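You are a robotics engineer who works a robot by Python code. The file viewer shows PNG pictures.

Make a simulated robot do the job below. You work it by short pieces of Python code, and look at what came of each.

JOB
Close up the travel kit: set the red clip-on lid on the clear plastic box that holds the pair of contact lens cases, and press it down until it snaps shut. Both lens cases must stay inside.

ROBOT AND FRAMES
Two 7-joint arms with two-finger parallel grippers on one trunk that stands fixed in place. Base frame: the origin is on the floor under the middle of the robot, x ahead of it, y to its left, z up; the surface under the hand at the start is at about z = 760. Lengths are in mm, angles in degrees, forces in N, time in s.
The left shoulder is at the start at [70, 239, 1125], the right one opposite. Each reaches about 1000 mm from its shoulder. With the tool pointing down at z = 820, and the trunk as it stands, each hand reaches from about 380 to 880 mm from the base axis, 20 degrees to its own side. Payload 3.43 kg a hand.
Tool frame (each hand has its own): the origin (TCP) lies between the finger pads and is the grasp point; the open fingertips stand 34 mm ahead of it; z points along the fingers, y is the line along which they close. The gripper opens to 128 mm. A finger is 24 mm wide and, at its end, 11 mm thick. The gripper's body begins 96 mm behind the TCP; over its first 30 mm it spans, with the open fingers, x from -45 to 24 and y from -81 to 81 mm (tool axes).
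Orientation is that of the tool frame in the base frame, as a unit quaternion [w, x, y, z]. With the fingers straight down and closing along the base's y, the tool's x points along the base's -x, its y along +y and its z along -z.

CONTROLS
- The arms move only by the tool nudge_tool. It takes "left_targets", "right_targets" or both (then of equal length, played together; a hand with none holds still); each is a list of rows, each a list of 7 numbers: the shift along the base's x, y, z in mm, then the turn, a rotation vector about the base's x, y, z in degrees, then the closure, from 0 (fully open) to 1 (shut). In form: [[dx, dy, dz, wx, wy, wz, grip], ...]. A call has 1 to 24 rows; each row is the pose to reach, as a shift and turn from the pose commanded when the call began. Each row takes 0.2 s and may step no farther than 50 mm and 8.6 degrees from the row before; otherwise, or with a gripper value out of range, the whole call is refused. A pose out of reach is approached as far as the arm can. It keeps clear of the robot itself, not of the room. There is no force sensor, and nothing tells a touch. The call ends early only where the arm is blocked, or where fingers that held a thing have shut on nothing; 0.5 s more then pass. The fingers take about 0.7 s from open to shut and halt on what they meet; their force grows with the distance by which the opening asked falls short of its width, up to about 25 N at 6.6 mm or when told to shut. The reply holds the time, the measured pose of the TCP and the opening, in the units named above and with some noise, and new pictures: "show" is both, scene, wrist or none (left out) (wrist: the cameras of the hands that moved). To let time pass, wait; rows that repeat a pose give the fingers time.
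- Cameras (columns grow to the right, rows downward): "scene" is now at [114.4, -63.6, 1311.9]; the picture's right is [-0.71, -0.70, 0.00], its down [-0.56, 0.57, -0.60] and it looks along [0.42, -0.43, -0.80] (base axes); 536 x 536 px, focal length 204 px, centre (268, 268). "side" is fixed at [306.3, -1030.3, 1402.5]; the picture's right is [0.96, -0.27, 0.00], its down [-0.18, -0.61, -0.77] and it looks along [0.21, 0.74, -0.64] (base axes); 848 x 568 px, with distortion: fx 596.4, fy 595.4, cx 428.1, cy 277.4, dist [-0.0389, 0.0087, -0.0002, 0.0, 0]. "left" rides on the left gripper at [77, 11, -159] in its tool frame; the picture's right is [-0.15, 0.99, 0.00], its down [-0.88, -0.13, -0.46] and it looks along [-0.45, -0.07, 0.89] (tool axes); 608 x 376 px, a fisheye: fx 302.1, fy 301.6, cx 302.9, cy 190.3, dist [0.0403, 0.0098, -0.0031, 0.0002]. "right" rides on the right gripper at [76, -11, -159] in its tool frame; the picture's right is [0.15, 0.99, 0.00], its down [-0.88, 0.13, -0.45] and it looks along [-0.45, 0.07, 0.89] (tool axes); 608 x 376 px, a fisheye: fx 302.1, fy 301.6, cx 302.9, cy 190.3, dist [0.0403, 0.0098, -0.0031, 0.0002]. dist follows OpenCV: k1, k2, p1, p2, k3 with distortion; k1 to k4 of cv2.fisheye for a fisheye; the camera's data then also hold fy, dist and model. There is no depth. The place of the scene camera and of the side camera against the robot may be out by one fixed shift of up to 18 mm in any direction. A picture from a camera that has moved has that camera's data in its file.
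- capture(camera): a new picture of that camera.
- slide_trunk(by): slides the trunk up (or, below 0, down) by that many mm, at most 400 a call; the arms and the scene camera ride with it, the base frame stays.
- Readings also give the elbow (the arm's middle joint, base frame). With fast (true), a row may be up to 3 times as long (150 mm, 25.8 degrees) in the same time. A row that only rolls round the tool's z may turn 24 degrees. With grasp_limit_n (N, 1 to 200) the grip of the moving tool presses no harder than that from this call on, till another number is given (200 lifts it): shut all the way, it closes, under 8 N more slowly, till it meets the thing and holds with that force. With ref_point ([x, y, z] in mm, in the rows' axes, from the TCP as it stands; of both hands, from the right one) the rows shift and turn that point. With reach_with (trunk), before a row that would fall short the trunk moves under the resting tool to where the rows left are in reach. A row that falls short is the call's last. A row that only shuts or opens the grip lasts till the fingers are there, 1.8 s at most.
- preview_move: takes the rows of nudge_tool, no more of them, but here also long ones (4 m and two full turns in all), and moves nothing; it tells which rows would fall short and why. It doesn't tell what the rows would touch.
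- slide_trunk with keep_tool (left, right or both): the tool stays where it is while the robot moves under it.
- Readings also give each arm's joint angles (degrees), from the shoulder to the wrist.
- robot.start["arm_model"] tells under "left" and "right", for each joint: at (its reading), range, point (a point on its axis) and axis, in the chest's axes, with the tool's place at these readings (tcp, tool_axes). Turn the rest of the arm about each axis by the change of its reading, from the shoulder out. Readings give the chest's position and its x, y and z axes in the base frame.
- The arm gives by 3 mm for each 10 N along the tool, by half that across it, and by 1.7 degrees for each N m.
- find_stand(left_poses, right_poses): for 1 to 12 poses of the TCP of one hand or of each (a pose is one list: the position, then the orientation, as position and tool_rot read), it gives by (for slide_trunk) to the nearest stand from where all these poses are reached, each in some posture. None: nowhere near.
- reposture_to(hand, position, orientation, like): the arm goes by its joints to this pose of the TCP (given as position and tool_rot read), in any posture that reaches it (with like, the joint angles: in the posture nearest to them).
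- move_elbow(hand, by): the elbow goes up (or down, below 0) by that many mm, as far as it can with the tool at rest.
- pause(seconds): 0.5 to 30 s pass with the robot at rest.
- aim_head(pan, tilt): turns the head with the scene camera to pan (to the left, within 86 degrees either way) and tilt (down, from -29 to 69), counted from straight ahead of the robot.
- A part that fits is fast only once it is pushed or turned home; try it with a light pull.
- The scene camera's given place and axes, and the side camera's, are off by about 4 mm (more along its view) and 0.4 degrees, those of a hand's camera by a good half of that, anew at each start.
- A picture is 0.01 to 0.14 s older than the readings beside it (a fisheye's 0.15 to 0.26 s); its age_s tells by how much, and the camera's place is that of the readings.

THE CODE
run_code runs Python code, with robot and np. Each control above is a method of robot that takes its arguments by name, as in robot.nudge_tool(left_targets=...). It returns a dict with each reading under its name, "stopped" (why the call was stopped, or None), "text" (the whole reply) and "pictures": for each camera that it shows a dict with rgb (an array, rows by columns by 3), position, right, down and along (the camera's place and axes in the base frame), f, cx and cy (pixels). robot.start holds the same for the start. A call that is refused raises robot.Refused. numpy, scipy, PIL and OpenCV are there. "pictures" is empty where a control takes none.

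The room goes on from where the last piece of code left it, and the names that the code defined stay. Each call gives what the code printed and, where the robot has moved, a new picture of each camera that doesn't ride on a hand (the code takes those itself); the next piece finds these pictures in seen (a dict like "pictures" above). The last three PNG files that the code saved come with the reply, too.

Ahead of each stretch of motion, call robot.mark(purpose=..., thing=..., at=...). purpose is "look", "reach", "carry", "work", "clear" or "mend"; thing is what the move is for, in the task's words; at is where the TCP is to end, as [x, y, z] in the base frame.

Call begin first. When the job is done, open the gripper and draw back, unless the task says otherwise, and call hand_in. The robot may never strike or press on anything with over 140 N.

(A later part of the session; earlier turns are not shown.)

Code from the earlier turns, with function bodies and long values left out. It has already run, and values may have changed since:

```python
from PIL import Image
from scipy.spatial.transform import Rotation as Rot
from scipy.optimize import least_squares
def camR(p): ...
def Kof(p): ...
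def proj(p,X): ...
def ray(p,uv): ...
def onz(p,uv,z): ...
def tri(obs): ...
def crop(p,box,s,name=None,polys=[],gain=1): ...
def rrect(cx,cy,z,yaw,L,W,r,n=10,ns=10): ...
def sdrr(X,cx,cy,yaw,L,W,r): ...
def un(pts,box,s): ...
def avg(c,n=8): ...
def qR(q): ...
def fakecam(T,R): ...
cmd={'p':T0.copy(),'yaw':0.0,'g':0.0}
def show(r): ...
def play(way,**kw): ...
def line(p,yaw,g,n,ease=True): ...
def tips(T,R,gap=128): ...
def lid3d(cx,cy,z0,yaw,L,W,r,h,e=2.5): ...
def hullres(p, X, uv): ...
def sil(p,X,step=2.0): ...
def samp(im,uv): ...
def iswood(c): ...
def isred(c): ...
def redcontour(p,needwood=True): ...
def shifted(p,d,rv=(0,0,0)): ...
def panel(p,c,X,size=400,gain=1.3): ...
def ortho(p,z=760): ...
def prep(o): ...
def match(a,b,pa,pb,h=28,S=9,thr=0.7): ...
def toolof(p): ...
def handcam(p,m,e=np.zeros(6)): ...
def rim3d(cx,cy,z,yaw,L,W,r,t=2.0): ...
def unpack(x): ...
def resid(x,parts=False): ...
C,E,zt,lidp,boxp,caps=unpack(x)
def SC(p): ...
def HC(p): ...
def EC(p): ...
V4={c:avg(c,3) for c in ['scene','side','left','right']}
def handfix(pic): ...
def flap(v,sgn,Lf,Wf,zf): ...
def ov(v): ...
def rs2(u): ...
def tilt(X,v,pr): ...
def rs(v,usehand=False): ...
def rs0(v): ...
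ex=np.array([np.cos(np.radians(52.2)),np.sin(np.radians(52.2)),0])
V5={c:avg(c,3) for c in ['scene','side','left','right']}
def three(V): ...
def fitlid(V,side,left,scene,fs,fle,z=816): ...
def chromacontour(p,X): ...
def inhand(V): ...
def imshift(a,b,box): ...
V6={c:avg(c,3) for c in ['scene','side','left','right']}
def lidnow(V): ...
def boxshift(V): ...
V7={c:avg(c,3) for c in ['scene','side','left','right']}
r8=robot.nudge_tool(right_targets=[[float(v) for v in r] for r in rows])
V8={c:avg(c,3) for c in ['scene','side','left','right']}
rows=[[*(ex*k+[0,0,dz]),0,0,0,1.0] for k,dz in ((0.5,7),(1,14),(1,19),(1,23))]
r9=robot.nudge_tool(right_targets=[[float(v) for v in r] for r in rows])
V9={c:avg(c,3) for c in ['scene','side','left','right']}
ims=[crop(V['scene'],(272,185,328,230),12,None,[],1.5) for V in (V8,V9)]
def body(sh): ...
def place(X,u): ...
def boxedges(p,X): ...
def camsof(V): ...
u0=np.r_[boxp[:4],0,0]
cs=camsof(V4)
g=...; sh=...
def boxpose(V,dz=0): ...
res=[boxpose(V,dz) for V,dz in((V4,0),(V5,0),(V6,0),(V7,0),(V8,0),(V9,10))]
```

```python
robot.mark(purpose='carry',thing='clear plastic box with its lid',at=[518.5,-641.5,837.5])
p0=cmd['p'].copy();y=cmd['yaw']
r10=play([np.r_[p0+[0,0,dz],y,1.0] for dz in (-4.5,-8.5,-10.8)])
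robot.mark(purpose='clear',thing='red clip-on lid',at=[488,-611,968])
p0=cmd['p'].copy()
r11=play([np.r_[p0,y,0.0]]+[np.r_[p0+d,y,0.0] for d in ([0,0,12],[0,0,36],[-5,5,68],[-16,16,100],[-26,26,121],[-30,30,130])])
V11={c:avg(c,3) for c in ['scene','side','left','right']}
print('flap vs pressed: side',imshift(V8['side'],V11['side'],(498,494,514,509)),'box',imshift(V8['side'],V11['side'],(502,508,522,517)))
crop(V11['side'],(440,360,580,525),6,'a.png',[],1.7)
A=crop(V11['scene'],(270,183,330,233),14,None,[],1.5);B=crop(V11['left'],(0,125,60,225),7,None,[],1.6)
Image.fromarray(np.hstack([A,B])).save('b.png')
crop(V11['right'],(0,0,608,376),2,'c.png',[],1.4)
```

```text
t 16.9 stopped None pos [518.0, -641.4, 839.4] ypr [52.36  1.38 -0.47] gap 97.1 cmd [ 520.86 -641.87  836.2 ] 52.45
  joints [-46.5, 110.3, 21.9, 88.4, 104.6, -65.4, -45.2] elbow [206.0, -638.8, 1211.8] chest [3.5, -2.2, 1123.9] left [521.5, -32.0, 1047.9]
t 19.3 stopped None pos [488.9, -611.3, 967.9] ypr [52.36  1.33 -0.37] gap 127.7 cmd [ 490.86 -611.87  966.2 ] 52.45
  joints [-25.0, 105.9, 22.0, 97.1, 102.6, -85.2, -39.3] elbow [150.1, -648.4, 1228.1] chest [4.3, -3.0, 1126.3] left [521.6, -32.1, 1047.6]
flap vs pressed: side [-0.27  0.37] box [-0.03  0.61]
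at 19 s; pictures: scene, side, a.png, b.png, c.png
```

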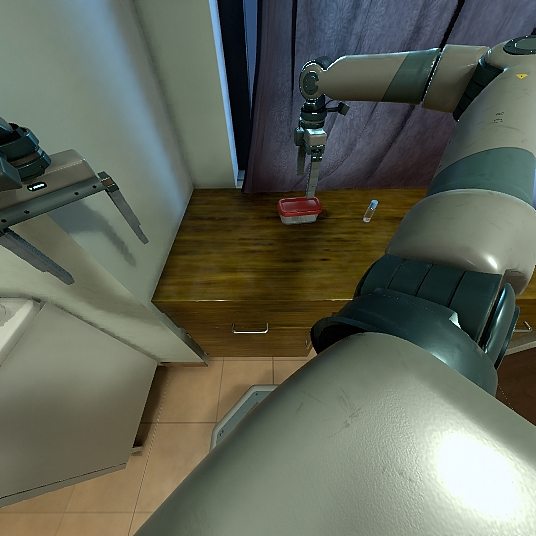

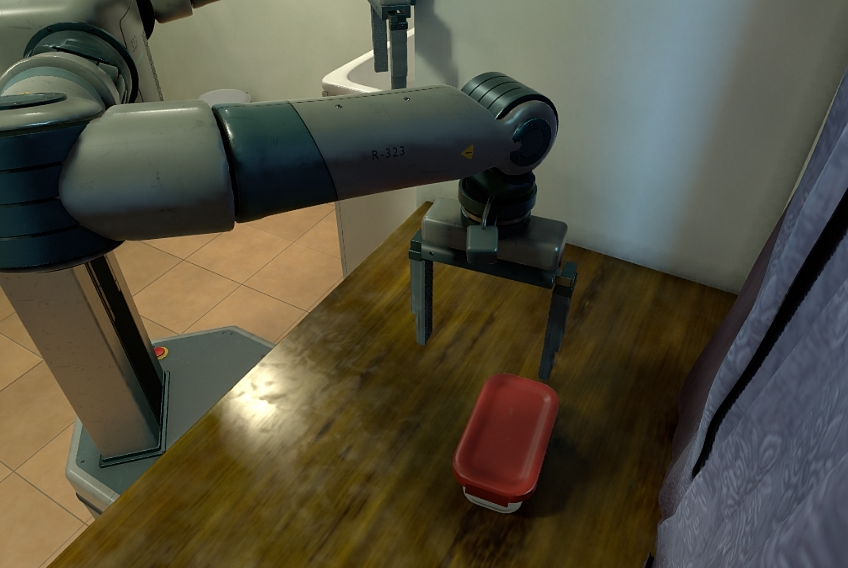

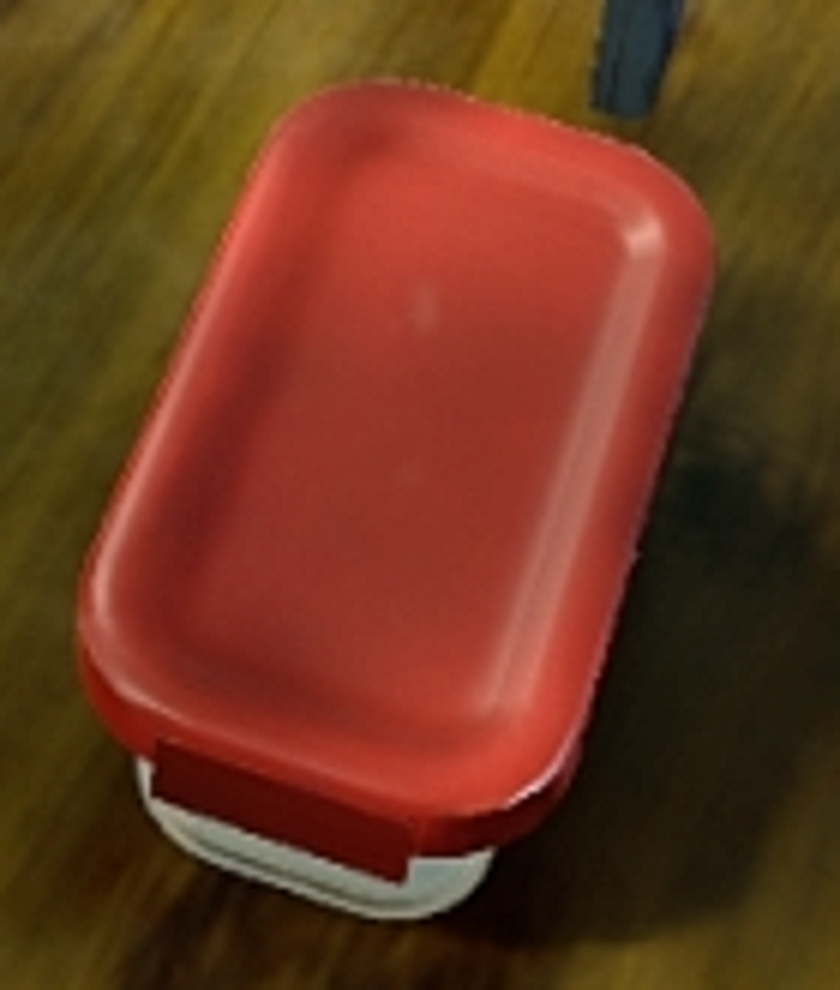

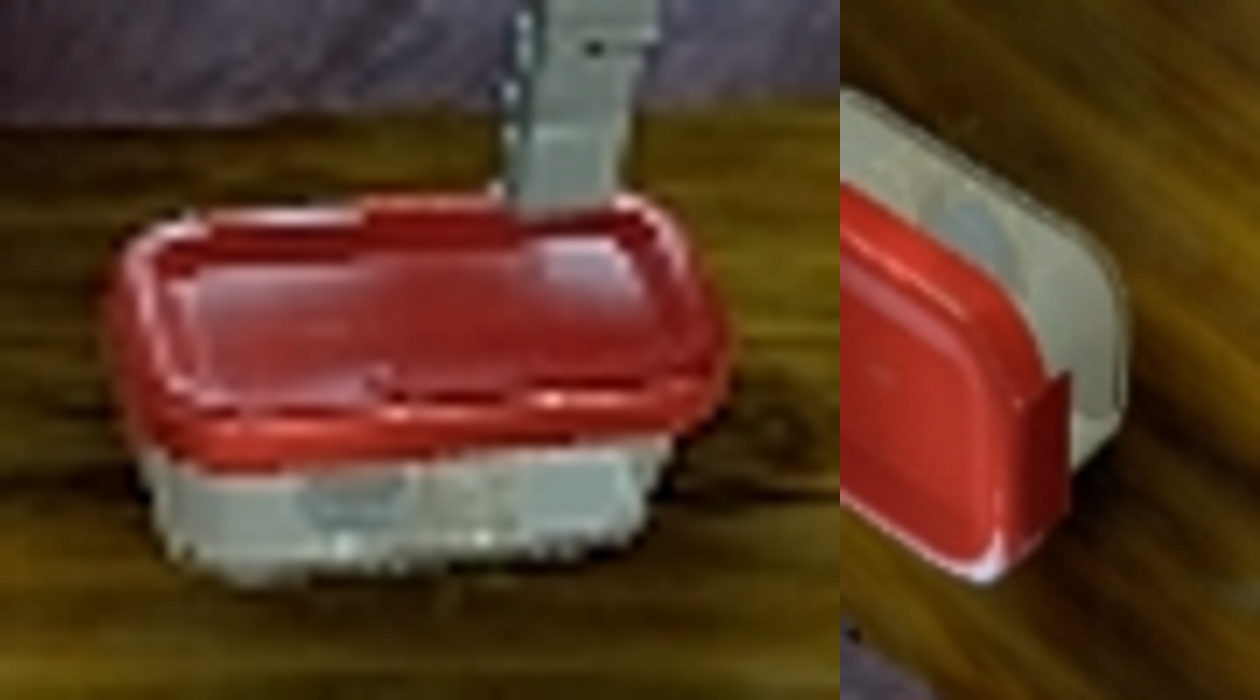

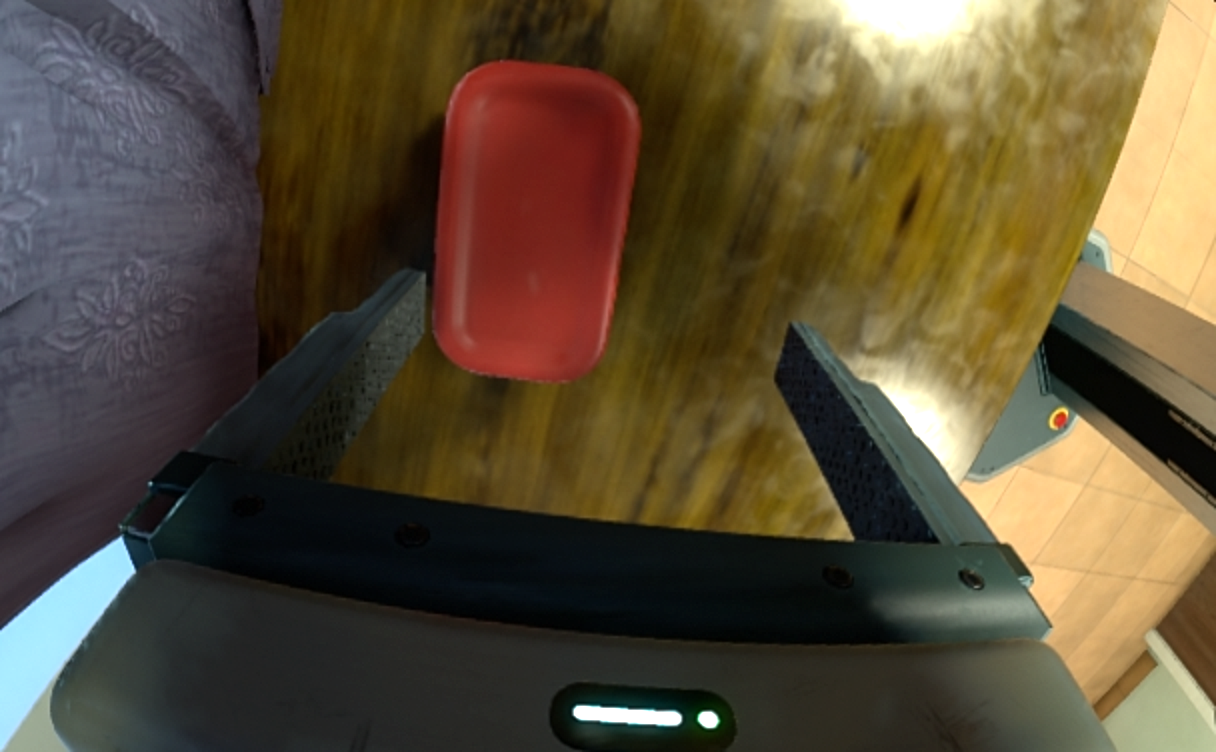

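Request:
hand_in()

```text
Handed in.
```

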